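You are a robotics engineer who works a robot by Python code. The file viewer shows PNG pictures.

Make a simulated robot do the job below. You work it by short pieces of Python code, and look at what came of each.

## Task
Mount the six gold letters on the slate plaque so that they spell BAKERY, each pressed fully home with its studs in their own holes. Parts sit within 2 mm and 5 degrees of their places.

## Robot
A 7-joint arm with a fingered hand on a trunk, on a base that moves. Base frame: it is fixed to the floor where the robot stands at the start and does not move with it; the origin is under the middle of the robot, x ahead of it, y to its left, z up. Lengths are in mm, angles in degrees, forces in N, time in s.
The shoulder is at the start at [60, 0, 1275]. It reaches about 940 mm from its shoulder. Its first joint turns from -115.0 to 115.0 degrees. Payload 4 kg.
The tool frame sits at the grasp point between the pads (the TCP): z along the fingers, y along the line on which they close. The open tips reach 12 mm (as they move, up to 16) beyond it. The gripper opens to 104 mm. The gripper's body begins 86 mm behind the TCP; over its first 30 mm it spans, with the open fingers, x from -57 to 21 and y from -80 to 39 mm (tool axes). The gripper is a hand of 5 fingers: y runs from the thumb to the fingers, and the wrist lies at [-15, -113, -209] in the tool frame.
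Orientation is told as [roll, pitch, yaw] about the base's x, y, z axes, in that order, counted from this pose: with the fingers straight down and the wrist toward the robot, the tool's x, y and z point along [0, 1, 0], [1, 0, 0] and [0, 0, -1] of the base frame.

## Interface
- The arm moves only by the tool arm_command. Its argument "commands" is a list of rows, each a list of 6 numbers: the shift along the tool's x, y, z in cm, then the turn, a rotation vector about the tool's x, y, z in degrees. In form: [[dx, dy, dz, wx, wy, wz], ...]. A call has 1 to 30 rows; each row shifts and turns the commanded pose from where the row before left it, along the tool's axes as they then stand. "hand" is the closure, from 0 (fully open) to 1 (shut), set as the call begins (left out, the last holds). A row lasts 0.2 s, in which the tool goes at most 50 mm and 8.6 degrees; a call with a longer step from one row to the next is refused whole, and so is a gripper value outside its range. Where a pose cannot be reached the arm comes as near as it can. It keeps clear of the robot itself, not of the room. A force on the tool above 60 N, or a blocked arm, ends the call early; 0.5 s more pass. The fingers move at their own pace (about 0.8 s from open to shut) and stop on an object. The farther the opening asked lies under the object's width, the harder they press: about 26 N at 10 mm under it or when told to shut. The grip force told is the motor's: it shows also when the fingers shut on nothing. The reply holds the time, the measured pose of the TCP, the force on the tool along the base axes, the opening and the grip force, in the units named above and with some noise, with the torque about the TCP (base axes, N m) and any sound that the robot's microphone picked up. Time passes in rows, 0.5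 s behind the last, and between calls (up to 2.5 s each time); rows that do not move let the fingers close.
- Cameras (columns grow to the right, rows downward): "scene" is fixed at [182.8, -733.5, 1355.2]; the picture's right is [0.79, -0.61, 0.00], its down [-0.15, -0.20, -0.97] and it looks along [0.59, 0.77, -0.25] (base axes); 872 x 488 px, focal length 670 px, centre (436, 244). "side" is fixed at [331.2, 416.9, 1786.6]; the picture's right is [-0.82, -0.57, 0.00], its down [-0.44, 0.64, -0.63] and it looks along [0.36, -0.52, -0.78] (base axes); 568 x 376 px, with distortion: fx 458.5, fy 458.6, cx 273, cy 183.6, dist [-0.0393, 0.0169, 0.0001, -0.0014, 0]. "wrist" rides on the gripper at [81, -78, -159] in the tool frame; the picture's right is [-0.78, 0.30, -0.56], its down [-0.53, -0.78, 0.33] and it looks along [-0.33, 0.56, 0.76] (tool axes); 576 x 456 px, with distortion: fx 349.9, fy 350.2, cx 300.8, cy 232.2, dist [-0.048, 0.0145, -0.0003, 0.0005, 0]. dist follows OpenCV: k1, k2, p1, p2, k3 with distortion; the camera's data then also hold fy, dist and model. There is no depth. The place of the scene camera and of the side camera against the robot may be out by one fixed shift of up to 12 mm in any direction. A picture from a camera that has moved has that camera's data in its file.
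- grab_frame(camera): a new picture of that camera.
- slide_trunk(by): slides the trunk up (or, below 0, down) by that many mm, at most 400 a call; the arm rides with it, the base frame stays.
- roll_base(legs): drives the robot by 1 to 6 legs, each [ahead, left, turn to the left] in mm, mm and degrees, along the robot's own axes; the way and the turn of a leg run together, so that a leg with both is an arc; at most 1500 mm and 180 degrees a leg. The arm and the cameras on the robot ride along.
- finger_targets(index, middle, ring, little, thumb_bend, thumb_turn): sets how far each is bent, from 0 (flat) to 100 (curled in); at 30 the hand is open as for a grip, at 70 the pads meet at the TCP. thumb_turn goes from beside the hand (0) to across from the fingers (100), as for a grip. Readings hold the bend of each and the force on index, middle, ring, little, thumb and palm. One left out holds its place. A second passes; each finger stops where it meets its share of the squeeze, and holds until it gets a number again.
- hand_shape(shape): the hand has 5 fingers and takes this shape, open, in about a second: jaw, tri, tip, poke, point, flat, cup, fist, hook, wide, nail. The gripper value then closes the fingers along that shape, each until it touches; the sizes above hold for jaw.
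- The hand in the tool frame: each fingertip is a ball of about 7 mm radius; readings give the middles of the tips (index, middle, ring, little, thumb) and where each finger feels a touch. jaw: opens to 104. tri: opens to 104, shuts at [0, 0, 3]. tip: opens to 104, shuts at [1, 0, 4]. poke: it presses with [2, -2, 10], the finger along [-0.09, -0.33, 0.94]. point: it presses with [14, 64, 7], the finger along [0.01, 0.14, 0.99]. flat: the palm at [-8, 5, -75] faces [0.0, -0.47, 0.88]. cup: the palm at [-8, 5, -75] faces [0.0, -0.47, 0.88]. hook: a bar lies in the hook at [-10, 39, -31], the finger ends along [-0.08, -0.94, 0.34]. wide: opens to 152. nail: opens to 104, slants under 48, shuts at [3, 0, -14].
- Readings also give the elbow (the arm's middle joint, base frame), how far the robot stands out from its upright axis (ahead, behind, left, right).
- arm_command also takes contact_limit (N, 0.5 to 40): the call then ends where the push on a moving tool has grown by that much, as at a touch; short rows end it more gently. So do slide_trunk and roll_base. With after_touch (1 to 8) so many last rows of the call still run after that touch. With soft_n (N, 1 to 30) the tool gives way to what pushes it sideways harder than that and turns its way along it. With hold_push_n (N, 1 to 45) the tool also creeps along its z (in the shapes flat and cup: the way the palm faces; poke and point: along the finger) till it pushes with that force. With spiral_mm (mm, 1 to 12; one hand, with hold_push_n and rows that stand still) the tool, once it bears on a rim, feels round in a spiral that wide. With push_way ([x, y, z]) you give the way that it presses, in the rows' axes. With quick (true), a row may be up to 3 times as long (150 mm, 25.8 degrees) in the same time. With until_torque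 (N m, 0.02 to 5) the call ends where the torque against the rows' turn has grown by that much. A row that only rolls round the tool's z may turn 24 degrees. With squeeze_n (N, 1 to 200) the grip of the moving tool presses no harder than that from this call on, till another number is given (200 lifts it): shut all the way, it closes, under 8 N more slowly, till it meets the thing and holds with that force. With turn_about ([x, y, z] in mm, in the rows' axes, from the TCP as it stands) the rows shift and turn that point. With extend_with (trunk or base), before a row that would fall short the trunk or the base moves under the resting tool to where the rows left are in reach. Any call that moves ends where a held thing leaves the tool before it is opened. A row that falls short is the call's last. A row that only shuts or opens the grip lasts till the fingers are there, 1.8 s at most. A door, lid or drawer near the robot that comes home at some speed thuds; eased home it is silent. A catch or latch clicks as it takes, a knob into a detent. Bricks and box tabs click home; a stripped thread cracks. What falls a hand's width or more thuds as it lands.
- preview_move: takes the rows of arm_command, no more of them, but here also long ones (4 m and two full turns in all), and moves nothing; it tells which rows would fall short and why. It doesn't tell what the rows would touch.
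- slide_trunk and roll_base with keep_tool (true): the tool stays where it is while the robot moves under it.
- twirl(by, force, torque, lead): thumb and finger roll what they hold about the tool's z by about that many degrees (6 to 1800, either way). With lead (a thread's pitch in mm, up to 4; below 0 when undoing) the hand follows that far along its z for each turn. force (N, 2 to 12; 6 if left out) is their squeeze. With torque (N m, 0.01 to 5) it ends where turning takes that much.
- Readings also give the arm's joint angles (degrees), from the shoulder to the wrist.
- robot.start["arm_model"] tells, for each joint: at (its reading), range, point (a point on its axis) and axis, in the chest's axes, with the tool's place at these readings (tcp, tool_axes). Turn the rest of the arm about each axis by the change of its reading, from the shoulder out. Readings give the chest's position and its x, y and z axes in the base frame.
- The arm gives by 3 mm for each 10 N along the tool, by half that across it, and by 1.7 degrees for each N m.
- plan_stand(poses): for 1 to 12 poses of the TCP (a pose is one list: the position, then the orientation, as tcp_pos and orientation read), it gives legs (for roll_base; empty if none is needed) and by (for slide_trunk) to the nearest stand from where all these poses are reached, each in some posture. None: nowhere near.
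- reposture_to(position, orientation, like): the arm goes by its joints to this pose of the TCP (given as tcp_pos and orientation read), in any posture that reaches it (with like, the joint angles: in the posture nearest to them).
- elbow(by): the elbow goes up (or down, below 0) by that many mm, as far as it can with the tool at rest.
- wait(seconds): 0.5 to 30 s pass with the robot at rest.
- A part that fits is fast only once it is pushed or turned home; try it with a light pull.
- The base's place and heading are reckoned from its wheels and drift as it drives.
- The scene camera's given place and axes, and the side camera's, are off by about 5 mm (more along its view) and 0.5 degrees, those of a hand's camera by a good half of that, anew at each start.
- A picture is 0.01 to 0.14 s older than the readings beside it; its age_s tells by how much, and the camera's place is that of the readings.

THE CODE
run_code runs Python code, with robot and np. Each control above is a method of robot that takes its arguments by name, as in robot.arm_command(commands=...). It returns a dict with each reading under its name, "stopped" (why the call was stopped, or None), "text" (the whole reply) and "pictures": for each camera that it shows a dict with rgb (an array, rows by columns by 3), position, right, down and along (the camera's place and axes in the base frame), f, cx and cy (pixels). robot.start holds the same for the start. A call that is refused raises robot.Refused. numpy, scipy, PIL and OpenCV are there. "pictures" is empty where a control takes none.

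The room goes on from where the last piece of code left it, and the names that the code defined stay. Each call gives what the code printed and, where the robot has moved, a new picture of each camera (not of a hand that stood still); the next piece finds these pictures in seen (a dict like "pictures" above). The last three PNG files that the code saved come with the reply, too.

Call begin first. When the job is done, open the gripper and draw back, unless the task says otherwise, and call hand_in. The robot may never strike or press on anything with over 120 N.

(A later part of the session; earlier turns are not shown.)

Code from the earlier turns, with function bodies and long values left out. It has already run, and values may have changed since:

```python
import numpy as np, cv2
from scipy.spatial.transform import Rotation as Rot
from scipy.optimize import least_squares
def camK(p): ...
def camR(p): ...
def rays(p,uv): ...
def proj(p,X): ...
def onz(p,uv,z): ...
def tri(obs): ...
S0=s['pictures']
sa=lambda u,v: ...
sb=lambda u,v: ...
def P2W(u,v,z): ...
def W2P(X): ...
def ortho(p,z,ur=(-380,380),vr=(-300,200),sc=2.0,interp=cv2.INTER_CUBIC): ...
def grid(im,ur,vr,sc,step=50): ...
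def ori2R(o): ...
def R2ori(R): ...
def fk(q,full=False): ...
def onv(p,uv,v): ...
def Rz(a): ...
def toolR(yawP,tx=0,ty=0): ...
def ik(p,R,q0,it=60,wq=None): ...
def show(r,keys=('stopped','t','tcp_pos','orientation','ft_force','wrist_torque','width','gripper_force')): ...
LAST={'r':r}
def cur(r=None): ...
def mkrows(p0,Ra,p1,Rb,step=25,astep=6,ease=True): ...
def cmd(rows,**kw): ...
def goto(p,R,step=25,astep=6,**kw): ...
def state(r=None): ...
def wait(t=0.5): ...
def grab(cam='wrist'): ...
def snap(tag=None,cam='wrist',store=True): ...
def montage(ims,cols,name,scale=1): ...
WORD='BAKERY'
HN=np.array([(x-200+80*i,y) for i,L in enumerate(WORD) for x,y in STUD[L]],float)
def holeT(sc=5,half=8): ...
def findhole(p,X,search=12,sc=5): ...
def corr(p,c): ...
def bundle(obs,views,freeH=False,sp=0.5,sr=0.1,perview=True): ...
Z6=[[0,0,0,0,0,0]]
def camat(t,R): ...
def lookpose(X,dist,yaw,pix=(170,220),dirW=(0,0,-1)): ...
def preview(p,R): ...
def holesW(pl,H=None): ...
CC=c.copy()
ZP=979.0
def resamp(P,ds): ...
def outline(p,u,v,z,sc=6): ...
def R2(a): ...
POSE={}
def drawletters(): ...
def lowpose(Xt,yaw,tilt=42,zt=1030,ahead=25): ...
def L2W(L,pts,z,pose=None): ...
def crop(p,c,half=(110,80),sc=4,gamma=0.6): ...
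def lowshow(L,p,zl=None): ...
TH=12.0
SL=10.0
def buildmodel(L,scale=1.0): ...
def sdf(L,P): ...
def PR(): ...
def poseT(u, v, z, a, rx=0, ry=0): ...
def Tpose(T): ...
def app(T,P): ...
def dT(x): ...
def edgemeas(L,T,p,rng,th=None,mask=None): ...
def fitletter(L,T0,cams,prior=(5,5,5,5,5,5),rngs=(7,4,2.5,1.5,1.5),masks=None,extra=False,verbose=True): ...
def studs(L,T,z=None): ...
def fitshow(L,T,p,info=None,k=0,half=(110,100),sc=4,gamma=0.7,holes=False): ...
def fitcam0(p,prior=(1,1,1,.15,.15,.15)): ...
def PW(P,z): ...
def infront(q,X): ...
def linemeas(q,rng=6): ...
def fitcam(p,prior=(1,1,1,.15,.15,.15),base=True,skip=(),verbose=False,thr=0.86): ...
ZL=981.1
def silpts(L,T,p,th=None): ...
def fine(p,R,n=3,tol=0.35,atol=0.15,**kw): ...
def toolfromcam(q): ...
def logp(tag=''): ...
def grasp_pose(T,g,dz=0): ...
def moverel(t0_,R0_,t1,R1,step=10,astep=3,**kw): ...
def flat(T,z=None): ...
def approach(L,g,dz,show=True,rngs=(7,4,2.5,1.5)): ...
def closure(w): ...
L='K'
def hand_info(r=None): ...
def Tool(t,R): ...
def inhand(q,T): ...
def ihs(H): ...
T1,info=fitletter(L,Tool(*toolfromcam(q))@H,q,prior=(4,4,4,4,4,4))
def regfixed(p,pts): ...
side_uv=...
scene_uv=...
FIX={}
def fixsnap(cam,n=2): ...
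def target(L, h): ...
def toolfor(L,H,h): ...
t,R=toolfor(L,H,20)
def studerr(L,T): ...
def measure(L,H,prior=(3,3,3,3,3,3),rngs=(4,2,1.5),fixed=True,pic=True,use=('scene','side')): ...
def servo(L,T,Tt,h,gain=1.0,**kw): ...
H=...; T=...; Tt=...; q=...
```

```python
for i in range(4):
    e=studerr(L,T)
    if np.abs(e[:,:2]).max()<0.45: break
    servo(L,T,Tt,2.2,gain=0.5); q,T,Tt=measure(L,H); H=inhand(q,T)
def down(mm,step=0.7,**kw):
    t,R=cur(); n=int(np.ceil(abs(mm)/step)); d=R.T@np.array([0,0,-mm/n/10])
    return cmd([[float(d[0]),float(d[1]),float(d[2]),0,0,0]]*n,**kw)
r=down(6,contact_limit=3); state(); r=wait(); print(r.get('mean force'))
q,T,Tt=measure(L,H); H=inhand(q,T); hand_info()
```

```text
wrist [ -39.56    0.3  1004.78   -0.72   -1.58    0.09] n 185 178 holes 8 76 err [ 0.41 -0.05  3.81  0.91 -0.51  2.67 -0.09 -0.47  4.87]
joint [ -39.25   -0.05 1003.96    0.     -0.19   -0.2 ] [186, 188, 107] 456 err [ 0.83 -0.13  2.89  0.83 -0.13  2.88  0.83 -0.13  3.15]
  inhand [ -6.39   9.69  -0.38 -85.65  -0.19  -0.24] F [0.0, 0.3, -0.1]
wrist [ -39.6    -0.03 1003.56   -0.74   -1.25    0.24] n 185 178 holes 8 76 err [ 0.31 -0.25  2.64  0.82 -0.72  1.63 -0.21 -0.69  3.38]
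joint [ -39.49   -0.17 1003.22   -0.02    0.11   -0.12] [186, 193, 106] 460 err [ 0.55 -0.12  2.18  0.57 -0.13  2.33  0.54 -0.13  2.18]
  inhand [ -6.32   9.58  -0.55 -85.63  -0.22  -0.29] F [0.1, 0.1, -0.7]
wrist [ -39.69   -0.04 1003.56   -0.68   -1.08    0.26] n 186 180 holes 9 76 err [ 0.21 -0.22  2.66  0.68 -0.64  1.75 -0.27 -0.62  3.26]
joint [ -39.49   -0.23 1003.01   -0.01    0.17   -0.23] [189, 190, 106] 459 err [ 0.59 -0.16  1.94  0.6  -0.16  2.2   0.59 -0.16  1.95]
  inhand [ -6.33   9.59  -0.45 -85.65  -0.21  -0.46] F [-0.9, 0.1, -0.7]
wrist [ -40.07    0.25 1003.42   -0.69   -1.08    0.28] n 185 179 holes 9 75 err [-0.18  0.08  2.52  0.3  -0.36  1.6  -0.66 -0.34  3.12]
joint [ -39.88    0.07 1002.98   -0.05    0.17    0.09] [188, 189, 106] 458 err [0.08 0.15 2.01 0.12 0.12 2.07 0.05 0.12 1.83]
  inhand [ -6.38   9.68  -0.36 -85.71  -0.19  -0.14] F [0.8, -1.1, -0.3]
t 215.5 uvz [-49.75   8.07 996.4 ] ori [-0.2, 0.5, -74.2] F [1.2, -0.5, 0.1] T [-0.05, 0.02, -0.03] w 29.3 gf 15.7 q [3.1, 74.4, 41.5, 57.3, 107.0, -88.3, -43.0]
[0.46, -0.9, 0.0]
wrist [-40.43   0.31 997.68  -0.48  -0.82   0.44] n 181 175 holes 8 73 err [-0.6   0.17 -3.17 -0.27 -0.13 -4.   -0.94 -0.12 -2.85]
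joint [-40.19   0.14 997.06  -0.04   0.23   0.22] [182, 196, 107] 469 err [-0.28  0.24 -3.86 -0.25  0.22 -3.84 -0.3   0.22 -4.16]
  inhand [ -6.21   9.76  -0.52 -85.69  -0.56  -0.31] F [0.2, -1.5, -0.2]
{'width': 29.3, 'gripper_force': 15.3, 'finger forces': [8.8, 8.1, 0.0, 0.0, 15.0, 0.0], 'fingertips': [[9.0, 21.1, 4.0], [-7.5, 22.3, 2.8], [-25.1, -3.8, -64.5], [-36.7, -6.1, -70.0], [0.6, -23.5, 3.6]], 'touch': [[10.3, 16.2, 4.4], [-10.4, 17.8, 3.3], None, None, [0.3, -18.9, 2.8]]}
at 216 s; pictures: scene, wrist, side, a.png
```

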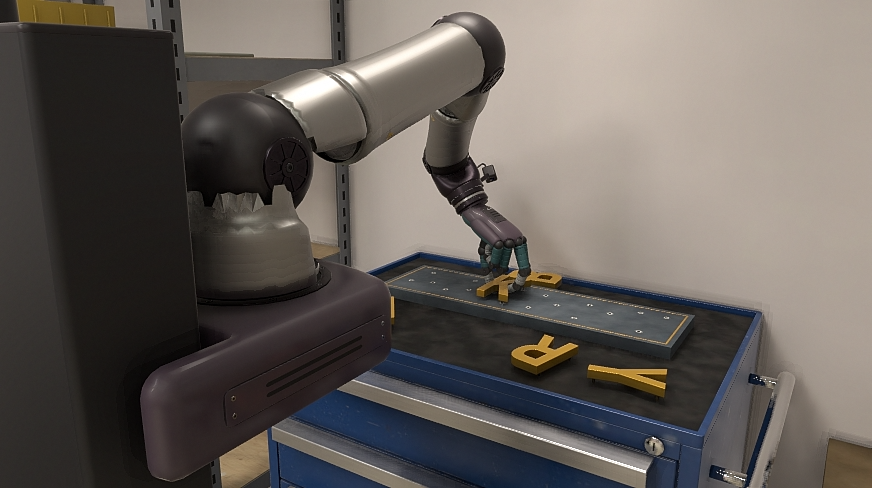

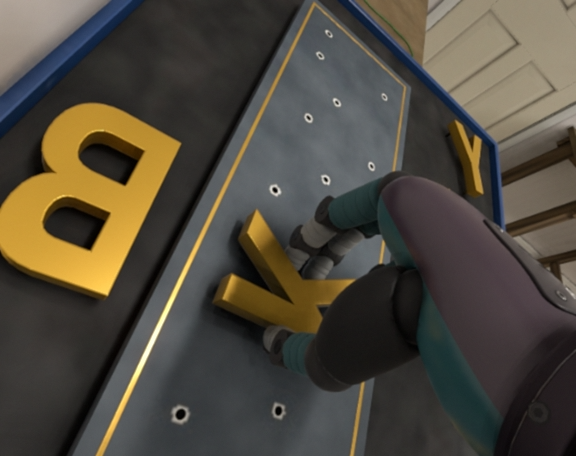

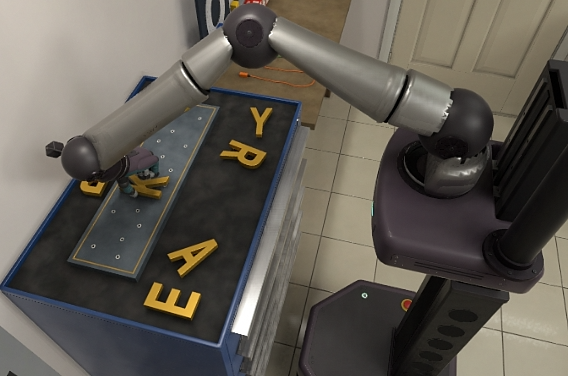

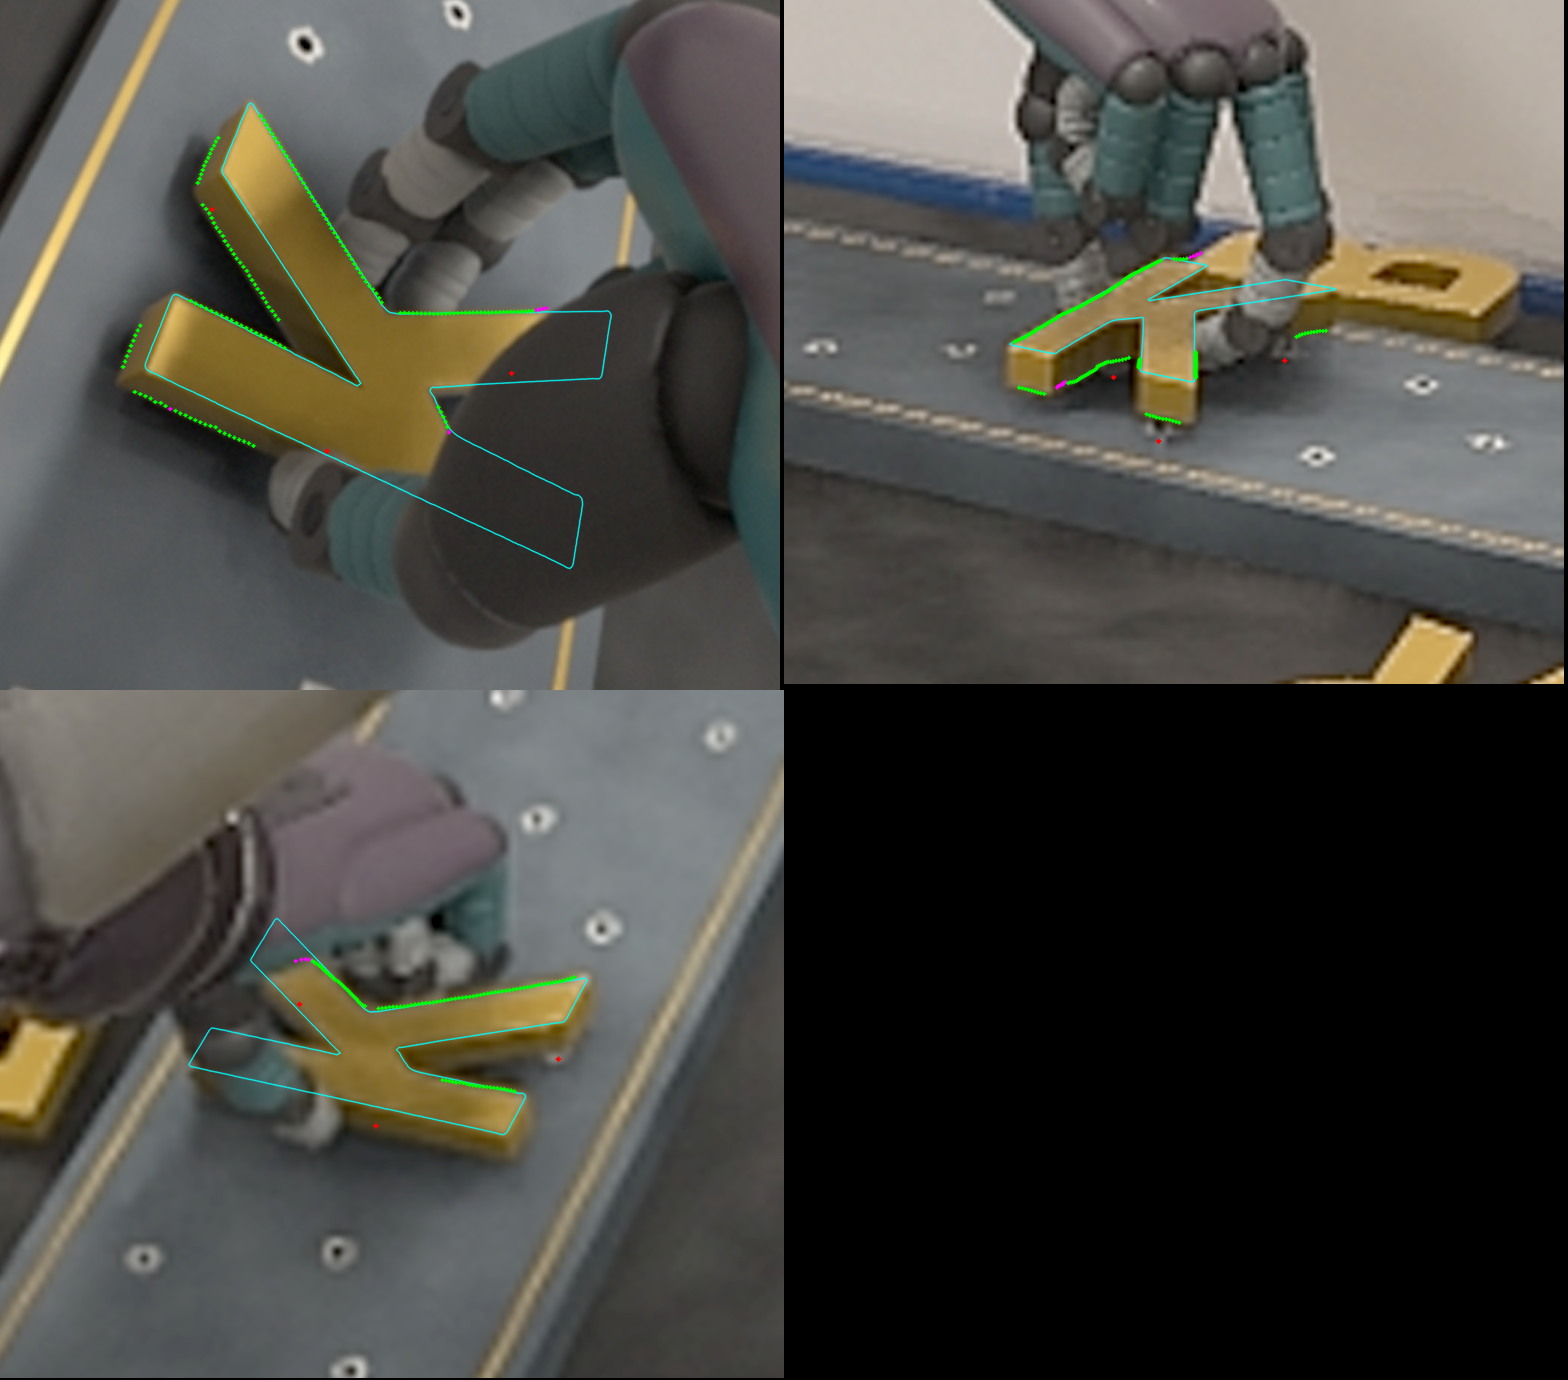

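```python
r=down(7,contact_limit=6); state(); print(r['text']); r=wait(); print(r.get('mean force'))
q,T,Tt=measure(L,H); H=inhand(q,T); hand_info()
```

```text
t 218.3 uvz [-49.5    7.87 992.6 ] ori [-0.1, 0.4, -74.2] F [-0.4, -0.7, 4.7] T [-0.08, -0.08, 0.03] w 29.4 gf 16.1 q [3.0, 74.9, 41.3, 57.0, 106.8, -88.0, -42.8]
t: 218.3
tcp_pos: [930.2, 68.1, 992.6]
orientation: [-0.1, 0.4, -74.2]
ft_force: [-0.4, -0.7, 4.7]
wrist_torque: [-0.08, -0.08, 0.03]
width: 29.4
gripper_force: 16.1
shape: tri
bend: [60.0, 59.0, 100.0, 100.0, 58.0, 100.0]
finger forces: [12.9, 7.9, 0.0, 0.0, 15.7, 0.0]
fingertips: [[9.0, 21.1, 4.0], [-7.5, 22.3, 2.8], [-25.1, -3.8, -64.5], [-36.7, -6.1, -70.0], [0.6, -23.5, 3.6]]
touch: [[11.2, 17.4, 6.4], [-10.1, 18.2, 2.5], -, -, [1.3, -18.3, 2.2]]
joint angles: [3.0, 74.9, 41.3, 57.0, 106.8, -88.0, -42.8]
elbow: [708.7, -84.8, 1366.6]
joints allow a turn about the tool's z of: [50.0, -110.0]
trunk travel left (down, up): [-856.0, 134.0]
robot x, y, heading: [329.5, -204.8, 20.3]
stands out: [707.0, 276.0, 276.0, 276.0]
chest position: [333.8, -203.3, 1275.8]
chest axes: [[0.9391, 0.3436, -0.0019], [-0.3436, 0.9391, -0.0008], [0.0015, 0.0014, 1.0]]
[-0.3, -1.05, 3.99]
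wrist [-40.4    0.66 993.35  -0.49  -0.63   0.28] n 177 172 holes 9 72 err [-0.51  0.58 -7.55 -0.17  0.28 -8.16 -0.85  0.29 -7.28]
joint [-40.09   0.42 992.6   -0.2   -0.02  -0.07] [180, 183, 104] 453 err [-0.06  0.48 -8.42  0.08  0.36 -8.39 -0.2   0.36 -8.36]
  inhand [ -6.01   9.61  -0.67 -85.93  -0.21  -0.51] F [0.1, -0.3, 3.9]
{'width': 29.4, 'gripper_force': 16.1, 'finger forces': [12.7, 7.9, 0.1, 0.0, 15.8, 0.0], 'fingertips': [[9.0, 21.1, 4.0], [-7.5, 22.3, 2.8], [-25.1, -3.8, -64.5], [-36.7, -6.1, -70.0], [1.0, -23.8, 3.3]], 'touch': [[11.1, 18.2, 6.0], [-10.7, 17.9, 2.5], None, None, [0.6, -19.3, 2.3]]}
at 219 s; pictures: scene, wrist, side, a.png
```

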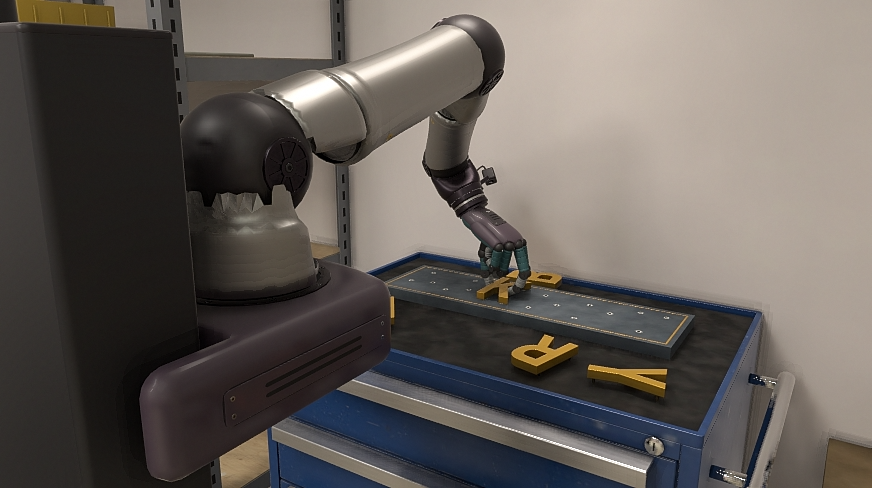

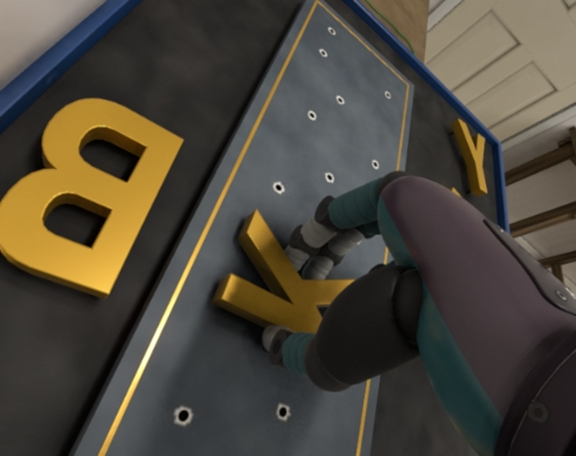

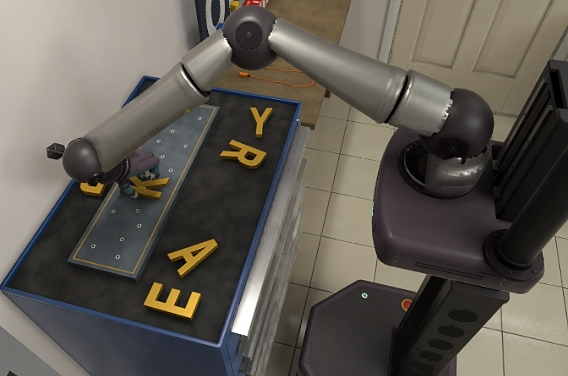

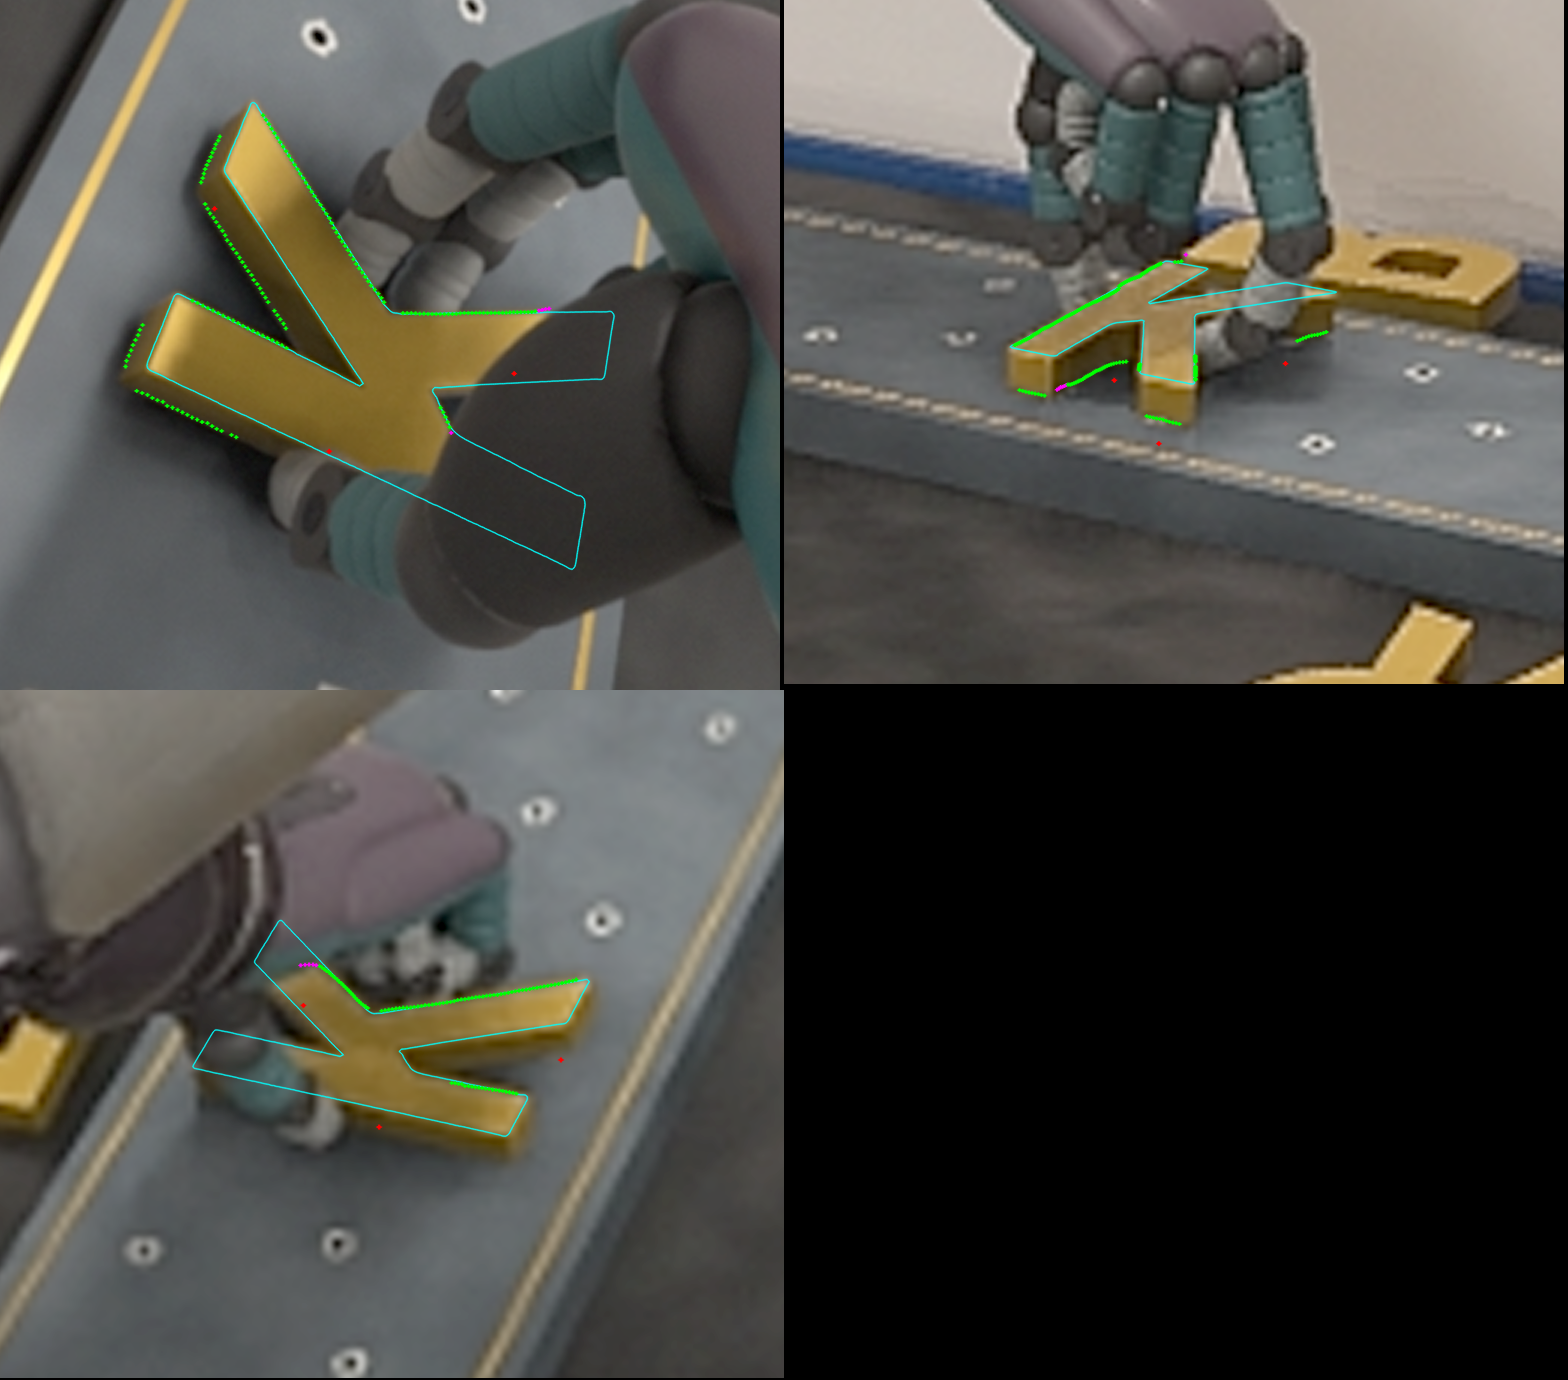

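```python
down(-1.2); cmd(Z6*3,hand=closure(48)); hand_info()
down(-30,step=5); wait(); state()
def look(L,T0=None,prior=(3,3,3,3,3,3),use=('scene','side'),rngs=(3,2,1.5)):
    q=fitcam(snap(store=False)); T0=target(L,-10) if T0 is None else T0
    T,info=fitletter(L,T0,q,prior=prior,rngs=rngs,verbose=False)
    print(L,'wrist',Tpose(T),'n',info['n'],info['inl'],'holes',len(q['fit']['holes']),q['fit']['nl'],'err',studerr(L,T).ravel())
    ims=[fitshow(L,T,q,info,half=(130,115),sc=3)]
    cs=[fixsnap(c_,1) for c_ in use]
    T,inf2=fitletter(L,T,[q]+cs,prior=prior,rngs=(2,1.2),verbose=False); print(L,'joint',Tpose(T),[len(m[0]) for m in inf2['M']],inf2['inl'],'err',studerr(L,T).ravel())
    ims+=[fitshow(L,T,c_,inf2,k+1,half=(65,57) if n_=='scene' else (49,43),sc=6 if n_=='scene' else 8) for k,(c_,n_) in enumerate(zip(cs,use))]
    montage(ims,2,'a.png'); return q,T
q,T=look(L)
```

```text
{'width': 43.2, 'gripper_force': 0.1, 'finger forces': [3.0, 0.1, 0.1, 0.0, 2.6, 0.0], 'fingertips': [[7.8, 28.9, 4.5], [-8.7, 28.0, 2.9], [-25.2, -7.0, -58.3], [-35.7, -8.3, -64.2], [-0.5, -23.4, 2.4]], 'touch': [[12.0, 30.1, 11.2], None, None, None, [1.2, -17.7, 2.7]]}
t 223.5 uvz [ -50.1     7.99 1021.4 ] ori [-0.2, 0.5, -74.2] F [-0.4, -0.1, 0.3] T [0.02, 0.0, -0.01] w 48.2 gf 0.0 q [3.6, 72.0, 42.3, 57.8, 107.8, -89.8, -44.1]
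K wrist [-39.28   0.39 990.69  -0.38  -1.39  -0.47] n 237 231 holes 8 77 err [  0.91  -0.01 -10.47   1.17  -0.26 -11.14   0.63  -0.23  -9.21]
K joint [-39.28   0.51 990.75  -0.02  -0.21  -0.3 ] [240, 233, 129] 578 err [  0.83   0.44 -10.35   0.84   0.43 -10.31   0.82   0.43 -10.02]
at 223 s; pictures: scene, wrist, side, a.png
```

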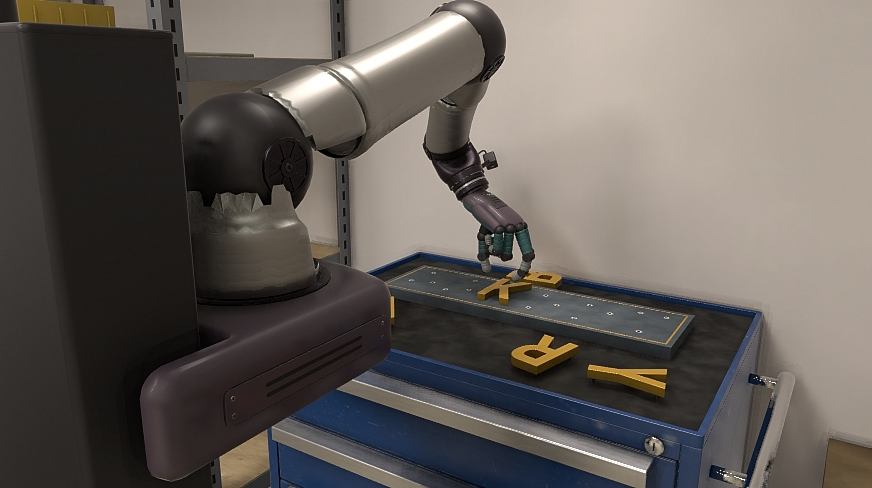

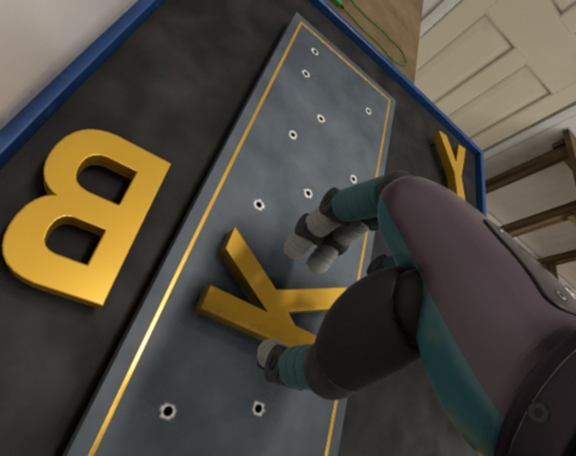

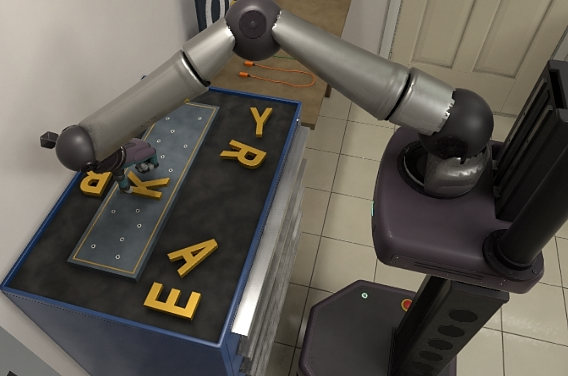

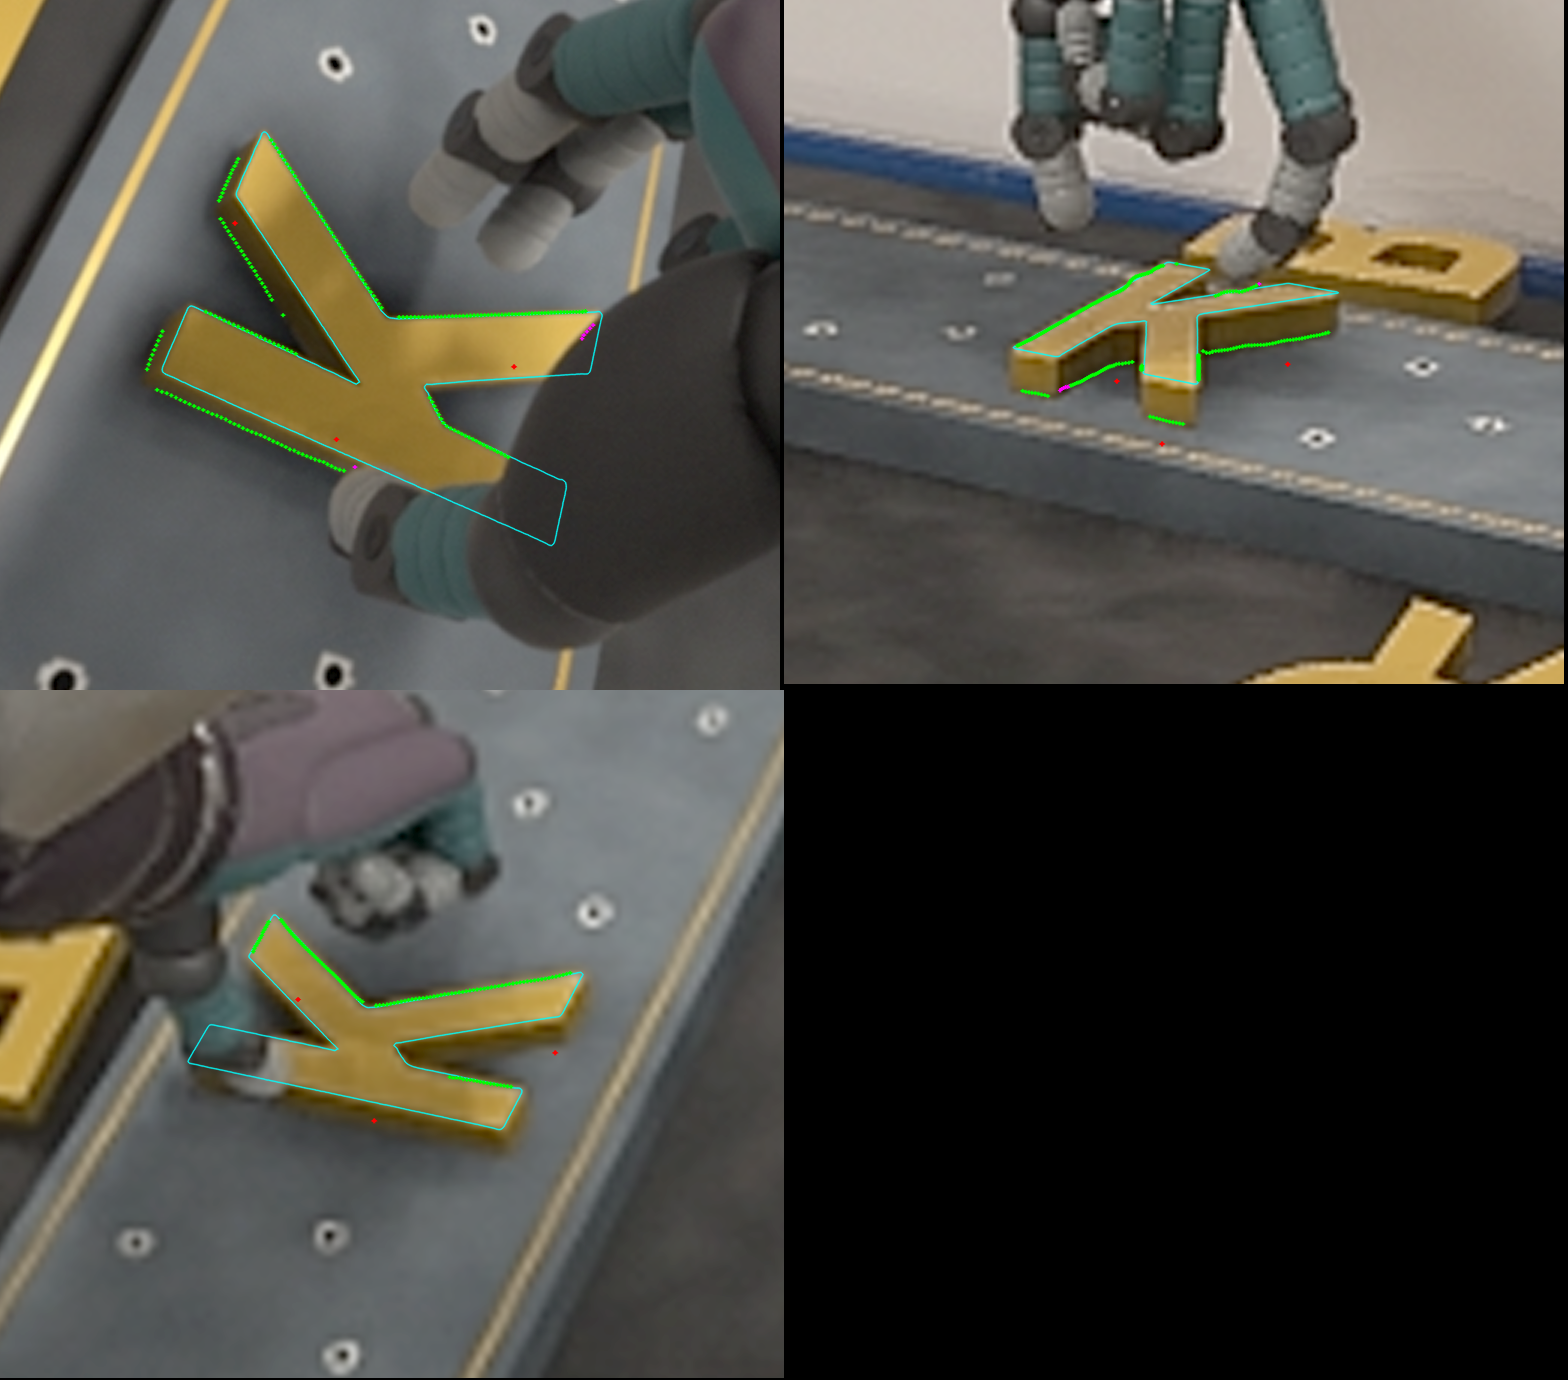

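```python
goto(P2W(-45,-10,1050),toolR(-90)); goto(P2W(-45,-10,1050),toolR(-20))
r=robot.hand_shape(shape='poke'); LAST['r']=r; print(r['fingertips'],r['bend'])
def extra(r):
    return [l for l in r['text'].split('\n') if not any(l.startswith(k) for k in ('t:','tcp_pos','orientation','ft_force','wrist_torque','width','gripper_force','shape','bend','finger','joint','elbow','trunk','robot x','stands','chest','touch','mean force'))]
def pokepose(L,xy,h,yaw=-20):
    R=toolR(yaw); X=app(target(L,-10),[xy[0],xy[1],h]); return X-R@np.array([2,-2,10.]),R
t,R=pokepose('K',(-6,2),8); goto(t+[0,0,15],R); goto(t,R); wait(); state(); hand_info()
r=down(14,step=1,contact_limit=3); state(); hand_info()
for i in range(5):
    r=down(2,step=0.7); r2=wait(); print(r['tcp_pos'],r2['mean force'],r2['finger forces'],r2['fingertips'][0],extra(r),extra(r2))
    if r2['mean force'][2]>20: break
q,T=look(L)
```

```text
[[1.5, 2.5, 4.1], [-8.7, -4.0, -45.2], [-25.4, -7.4, -48.8], [-38.5, -9.1, -54.7], [11.7, -0.5, -38.5]] [71.0, 91.0, 92.0, 92.0, 100.0, 94.0]
t 231.5 uvz [ -43.8     5.13 1009.  ] ori [0.2, 0.0, 0.6] F [-0.5, 0.1, -0.2] T [-0.02, 0.0, 0.02] w 0.0 gf 0.1 q [22.5, 61.4, 44.8, 92.0, 75.6, -43.9, -80.8]
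{'width': 0.0, 'gripper_force': 0.1, 'finger forces': [0.0, 0.0, 0.0, 0.1, 0.0, 0.0], 'fingertips': [[3.2, -0.3, 3.1], [-8.8, -4.0, -47.1], [-25.0, -7.0, -54.3], [-37.2, -8.5, -61.2], [5.9, -4.7, -41.0]]}
STOP: stopped in row 10: the force on the tool changed by as much as was asked; the commanded pose now lies on the row's line, as far along as the tool got
t 234.0 uvz [ -43.54    4.39 1003.6 ] ori [0.2, 0.0, 0.6] F [0.8, -0.1, 0.9] T [0.0, -0.02, -0.03] w 0.0 gf 0.1 q [22.1, 62.1, 44.2, 91.9, 74.6, -43.7, -79.7]
{'width': 0.0, 'gripper_force': 0.1, 'finger forces': [1.3, 0.0, 0.0, 0.0, 0.0, 0.0], 'fingertips': [[2.5, -1.2, 3.5], [-8.8, -4.0, -47.1], [-25.0, -7.0, -54.3], [-37.2, -8.5, -61.2], [5.9, -4.7, -41.0]], 'touch': [[5.6, 3.5, 10.2], None, None, None, None]}
[928.8, 61.4, 1004.1] [-1.1, -0.48, 5.34] [4.8, 0.0, 0.1, 0.0, 0.0, 0.1] [2.1, -0.7, 2.2] [] []
[929.2, 61.2, 1003.3] [-2.79, -0.88, 10.3] [11.2, 0.0, 0.0, 0.1, 0.0, 0.0] [1.7, -0.8, 3.7] [] []
[929.2, 61.3, 1003.9] [-2.81, -1.26, 15.95] [16.2, 0.0, 0.1, 0.0, 0.0, 0.0] [1.7, -0.8, 3.7] [] []
[927.3, 62.8, 1002.8] [-3.62, -0.55, 18.65] [19.4, 0.1, 0.0, 0.0, 0.1, 0.0] [1.4, 0.5, 3.0] [] []
[926.0, 61.8, 1002.2] [-3.51, -1.29, 21.52] [21.4, 0.0, 0.0, 0.0, 0.1, 0.0] [1.9, -1.4, 3.7] [] []
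K wrist [-40.31  -0.16 991.96   0.01   0.26   0.36] n 227 227 holes 3 73 err [-0.45 -0.06 -8.92 -0.46 -0.06 -8.95 -0.44 -0.06 -9.31]
K joint [-39.77   0.42 990.86  -0.19  -0.08   0.1 ] [220, 205, 130] 518 err [  0.2    0.45 -10.11   0.33   0.34 -10.23   0.07   0.34 -10.11]
at 242 s; pictures: scene, wrist, side, a.png
```

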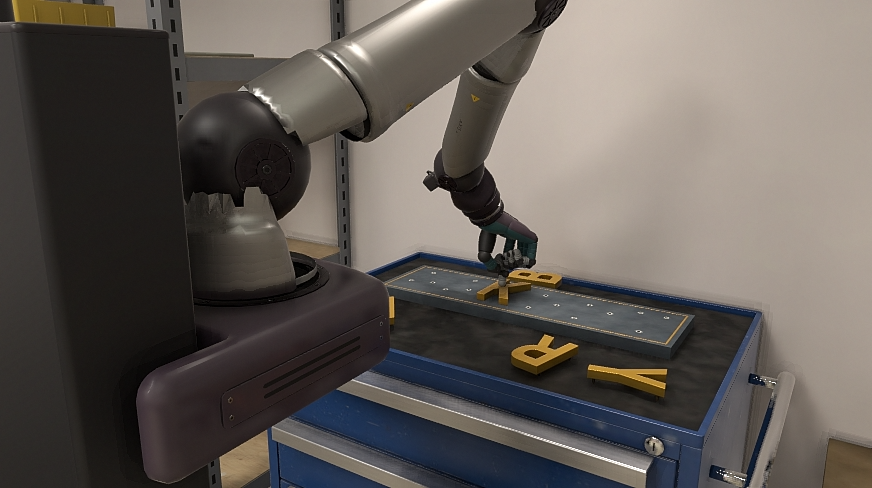

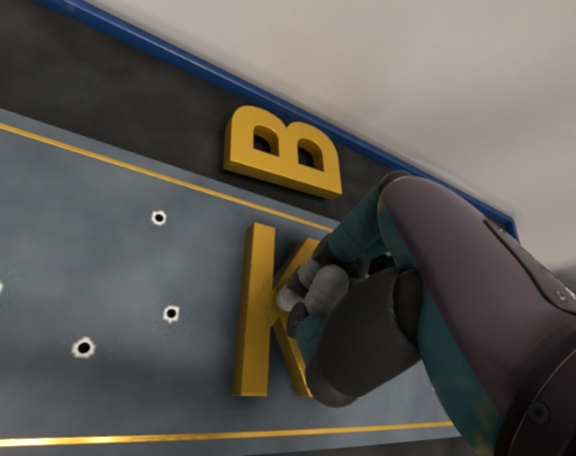

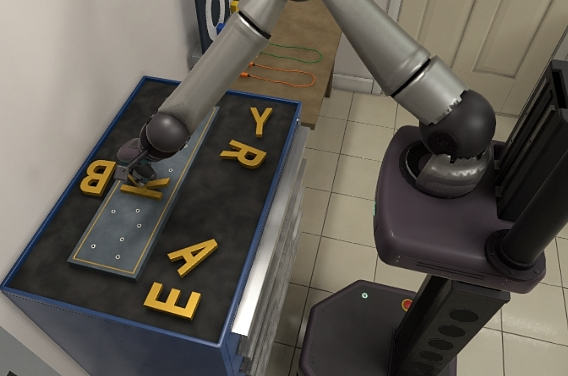

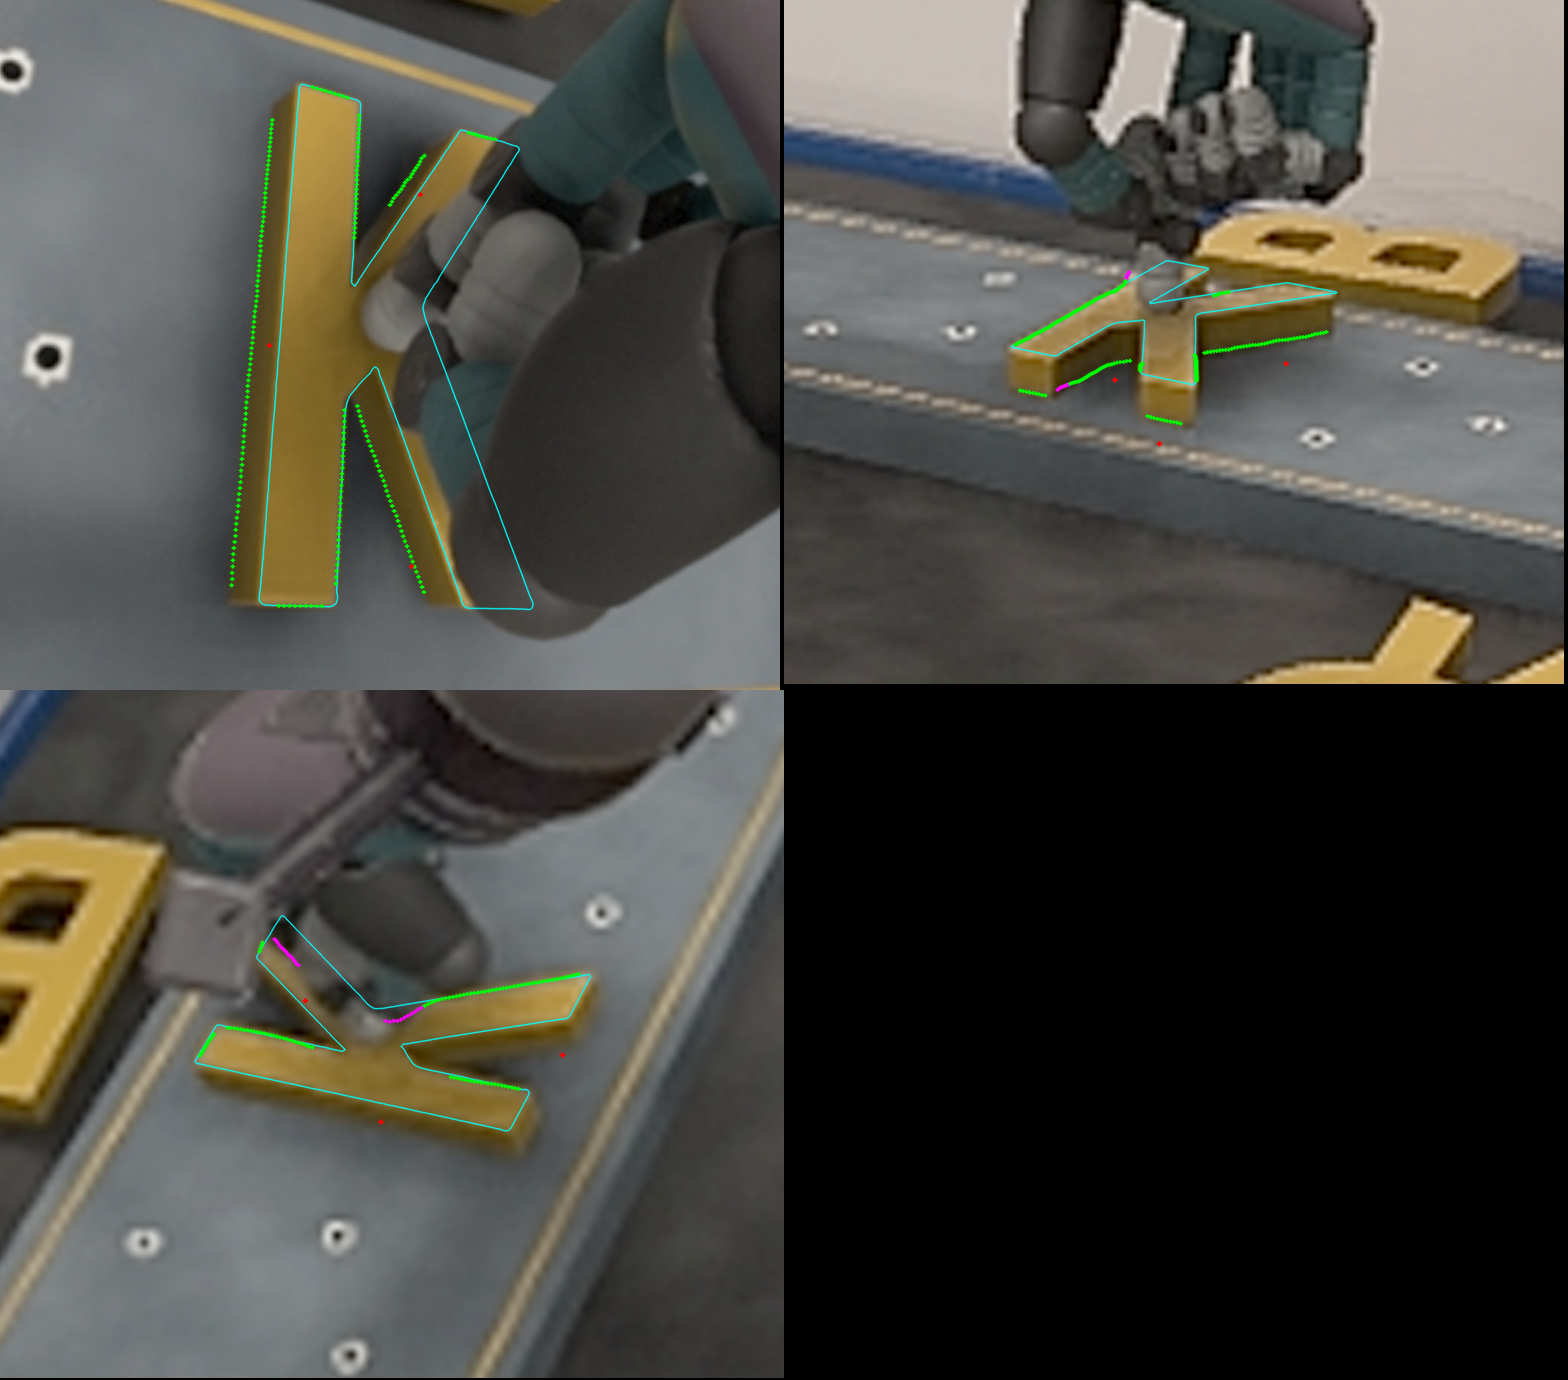

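```python
def camz():
    q=fitcam(snap(store=False)); t,R=toolfromcam(q); return np.r_[W2P(t),t[2]],len(q['fit']['holes'])
print('pressed',camz())
down(-16,step=2); wait()
def touchat(xy,h0):
    t,R=pokepose('K',xy,h0); goto(t+[0,0,6],R); goto(t,R)
    down(14,step=0.7,contact_limit=2.5); down(1.0); r=wait()
    print(xy,'F',r['mean force'],'read z',r['tcp_pos'][2],'cam',camz(),r['fingertips'][0],r.get('touch'))
    down(-(25 if h0<0 else 10),step=4)
touchat((-6,2),6); touchat((-21,-35),6)
t,R=pokepose('K',(-45,20),12); goto(t,R)
touchat((-45,20),-6)
t,R=lowpose(P2W(-40,0,0),-20,tilt=48,zt=1035,ahead=10); print(W2P(camat(t,R)['position']),camat(t,R)['position'][2],preview(t,R))
goto(cur()[0]+[0,0,60],cur()[1]); goto(t+[0,0,50],R); goto(t,R); wait(); state()
p=fitcam(snap(store=False),verbose=True); T,info=fitletter('K',target('K',-10),p,prior=(.5,.5,3,1,1,.5),rngs=(3,2,1.5))
im,f=crop(p,proj(p,P2W(-40,0,985))[0],(130,130),4,0.6); montage([im,fitshow('K',T,p,info,half=(130,130))],2,'a.png')
```

```text
pressed (array([ -44.36,    3.07, 1002.38]), 3)
STOP: stopped in row 9: the force on the tool changed by as much as was asked; the commanded pose now lies on the row's line, as far along as the tool got
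(-6, 2) F [0.49, 0.58, 3.7] read z 1002.8 cam (array([ -42.69,    4.39, 1003.32]), 3) [2.1, 1.0, 2.9] [[5.3, 5.5, 10.1], None, None, None, None]
STOP: stopped in row 8: the force on the tool changed by as much as was asked; the commanded pose now lies on the row's line, as far along as the tool got
(-21, -35) F [-0.57, 0.63, 2.03] read z 1003.3 cam (array([ -58.39,  -34.17, 1002.71]), 4) [1.6, -0.7, 2.7] [[4.3, 3.6, 10.5], None, None, None, None]
STOP: stopped in row 7: the force on the tool changed by as much as was asked; the commanded pose now lies on the row's line, as far along as the tool got
(-45, 20) F [1.29, 0.18, 1.99] read z 990.9 cam (array([-83.55,  19.9 , 991.2 ]), 6) [1.9, 0.9, 3.1] [[5.1, 3.8, 11.0], None, None, None, None]
[-225.73  -83.05] 1056.838658619449 every row is in reach
fingertips at the last pose, as now bent (base frame): [[922.0, 62.0, 1031.0], [891.0, 79.0, 1069.0], [881.0, 69.0, 1081.0], [876.0, 62.0, 1091.0], [896.0, 88.0, 1057.0]]
t 270.2 uvz [ -49.56   -2.98 1033.1 ] ori [-38.5, -30.9, 11.5] F [-0.3, 0.2, -0.5] T [0.02, -0.01, -0.01] w 0.0 gf 0.0 q [-6.2, 65.9, 25.3, 92.3, 57.3, -83.1, -65.8]
cam {'x': array([-0.16, -0.25, -1.05,  0.02,  0.1 ,  0.01]), 'holes': [3, 4, 5], 'nl': 13, 'rms': 0.31817490121826864}
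K pose [-39.96   0.2  991.19   0.11   0.06   0.03] n 237 235 rms 0.16 bias/th/sc [-0.2 -0.  -0. ] sg [0.27 0.1  0.11 0.05 0.08 0.09]
at 270 s; pictures: scene, wrist, side
```

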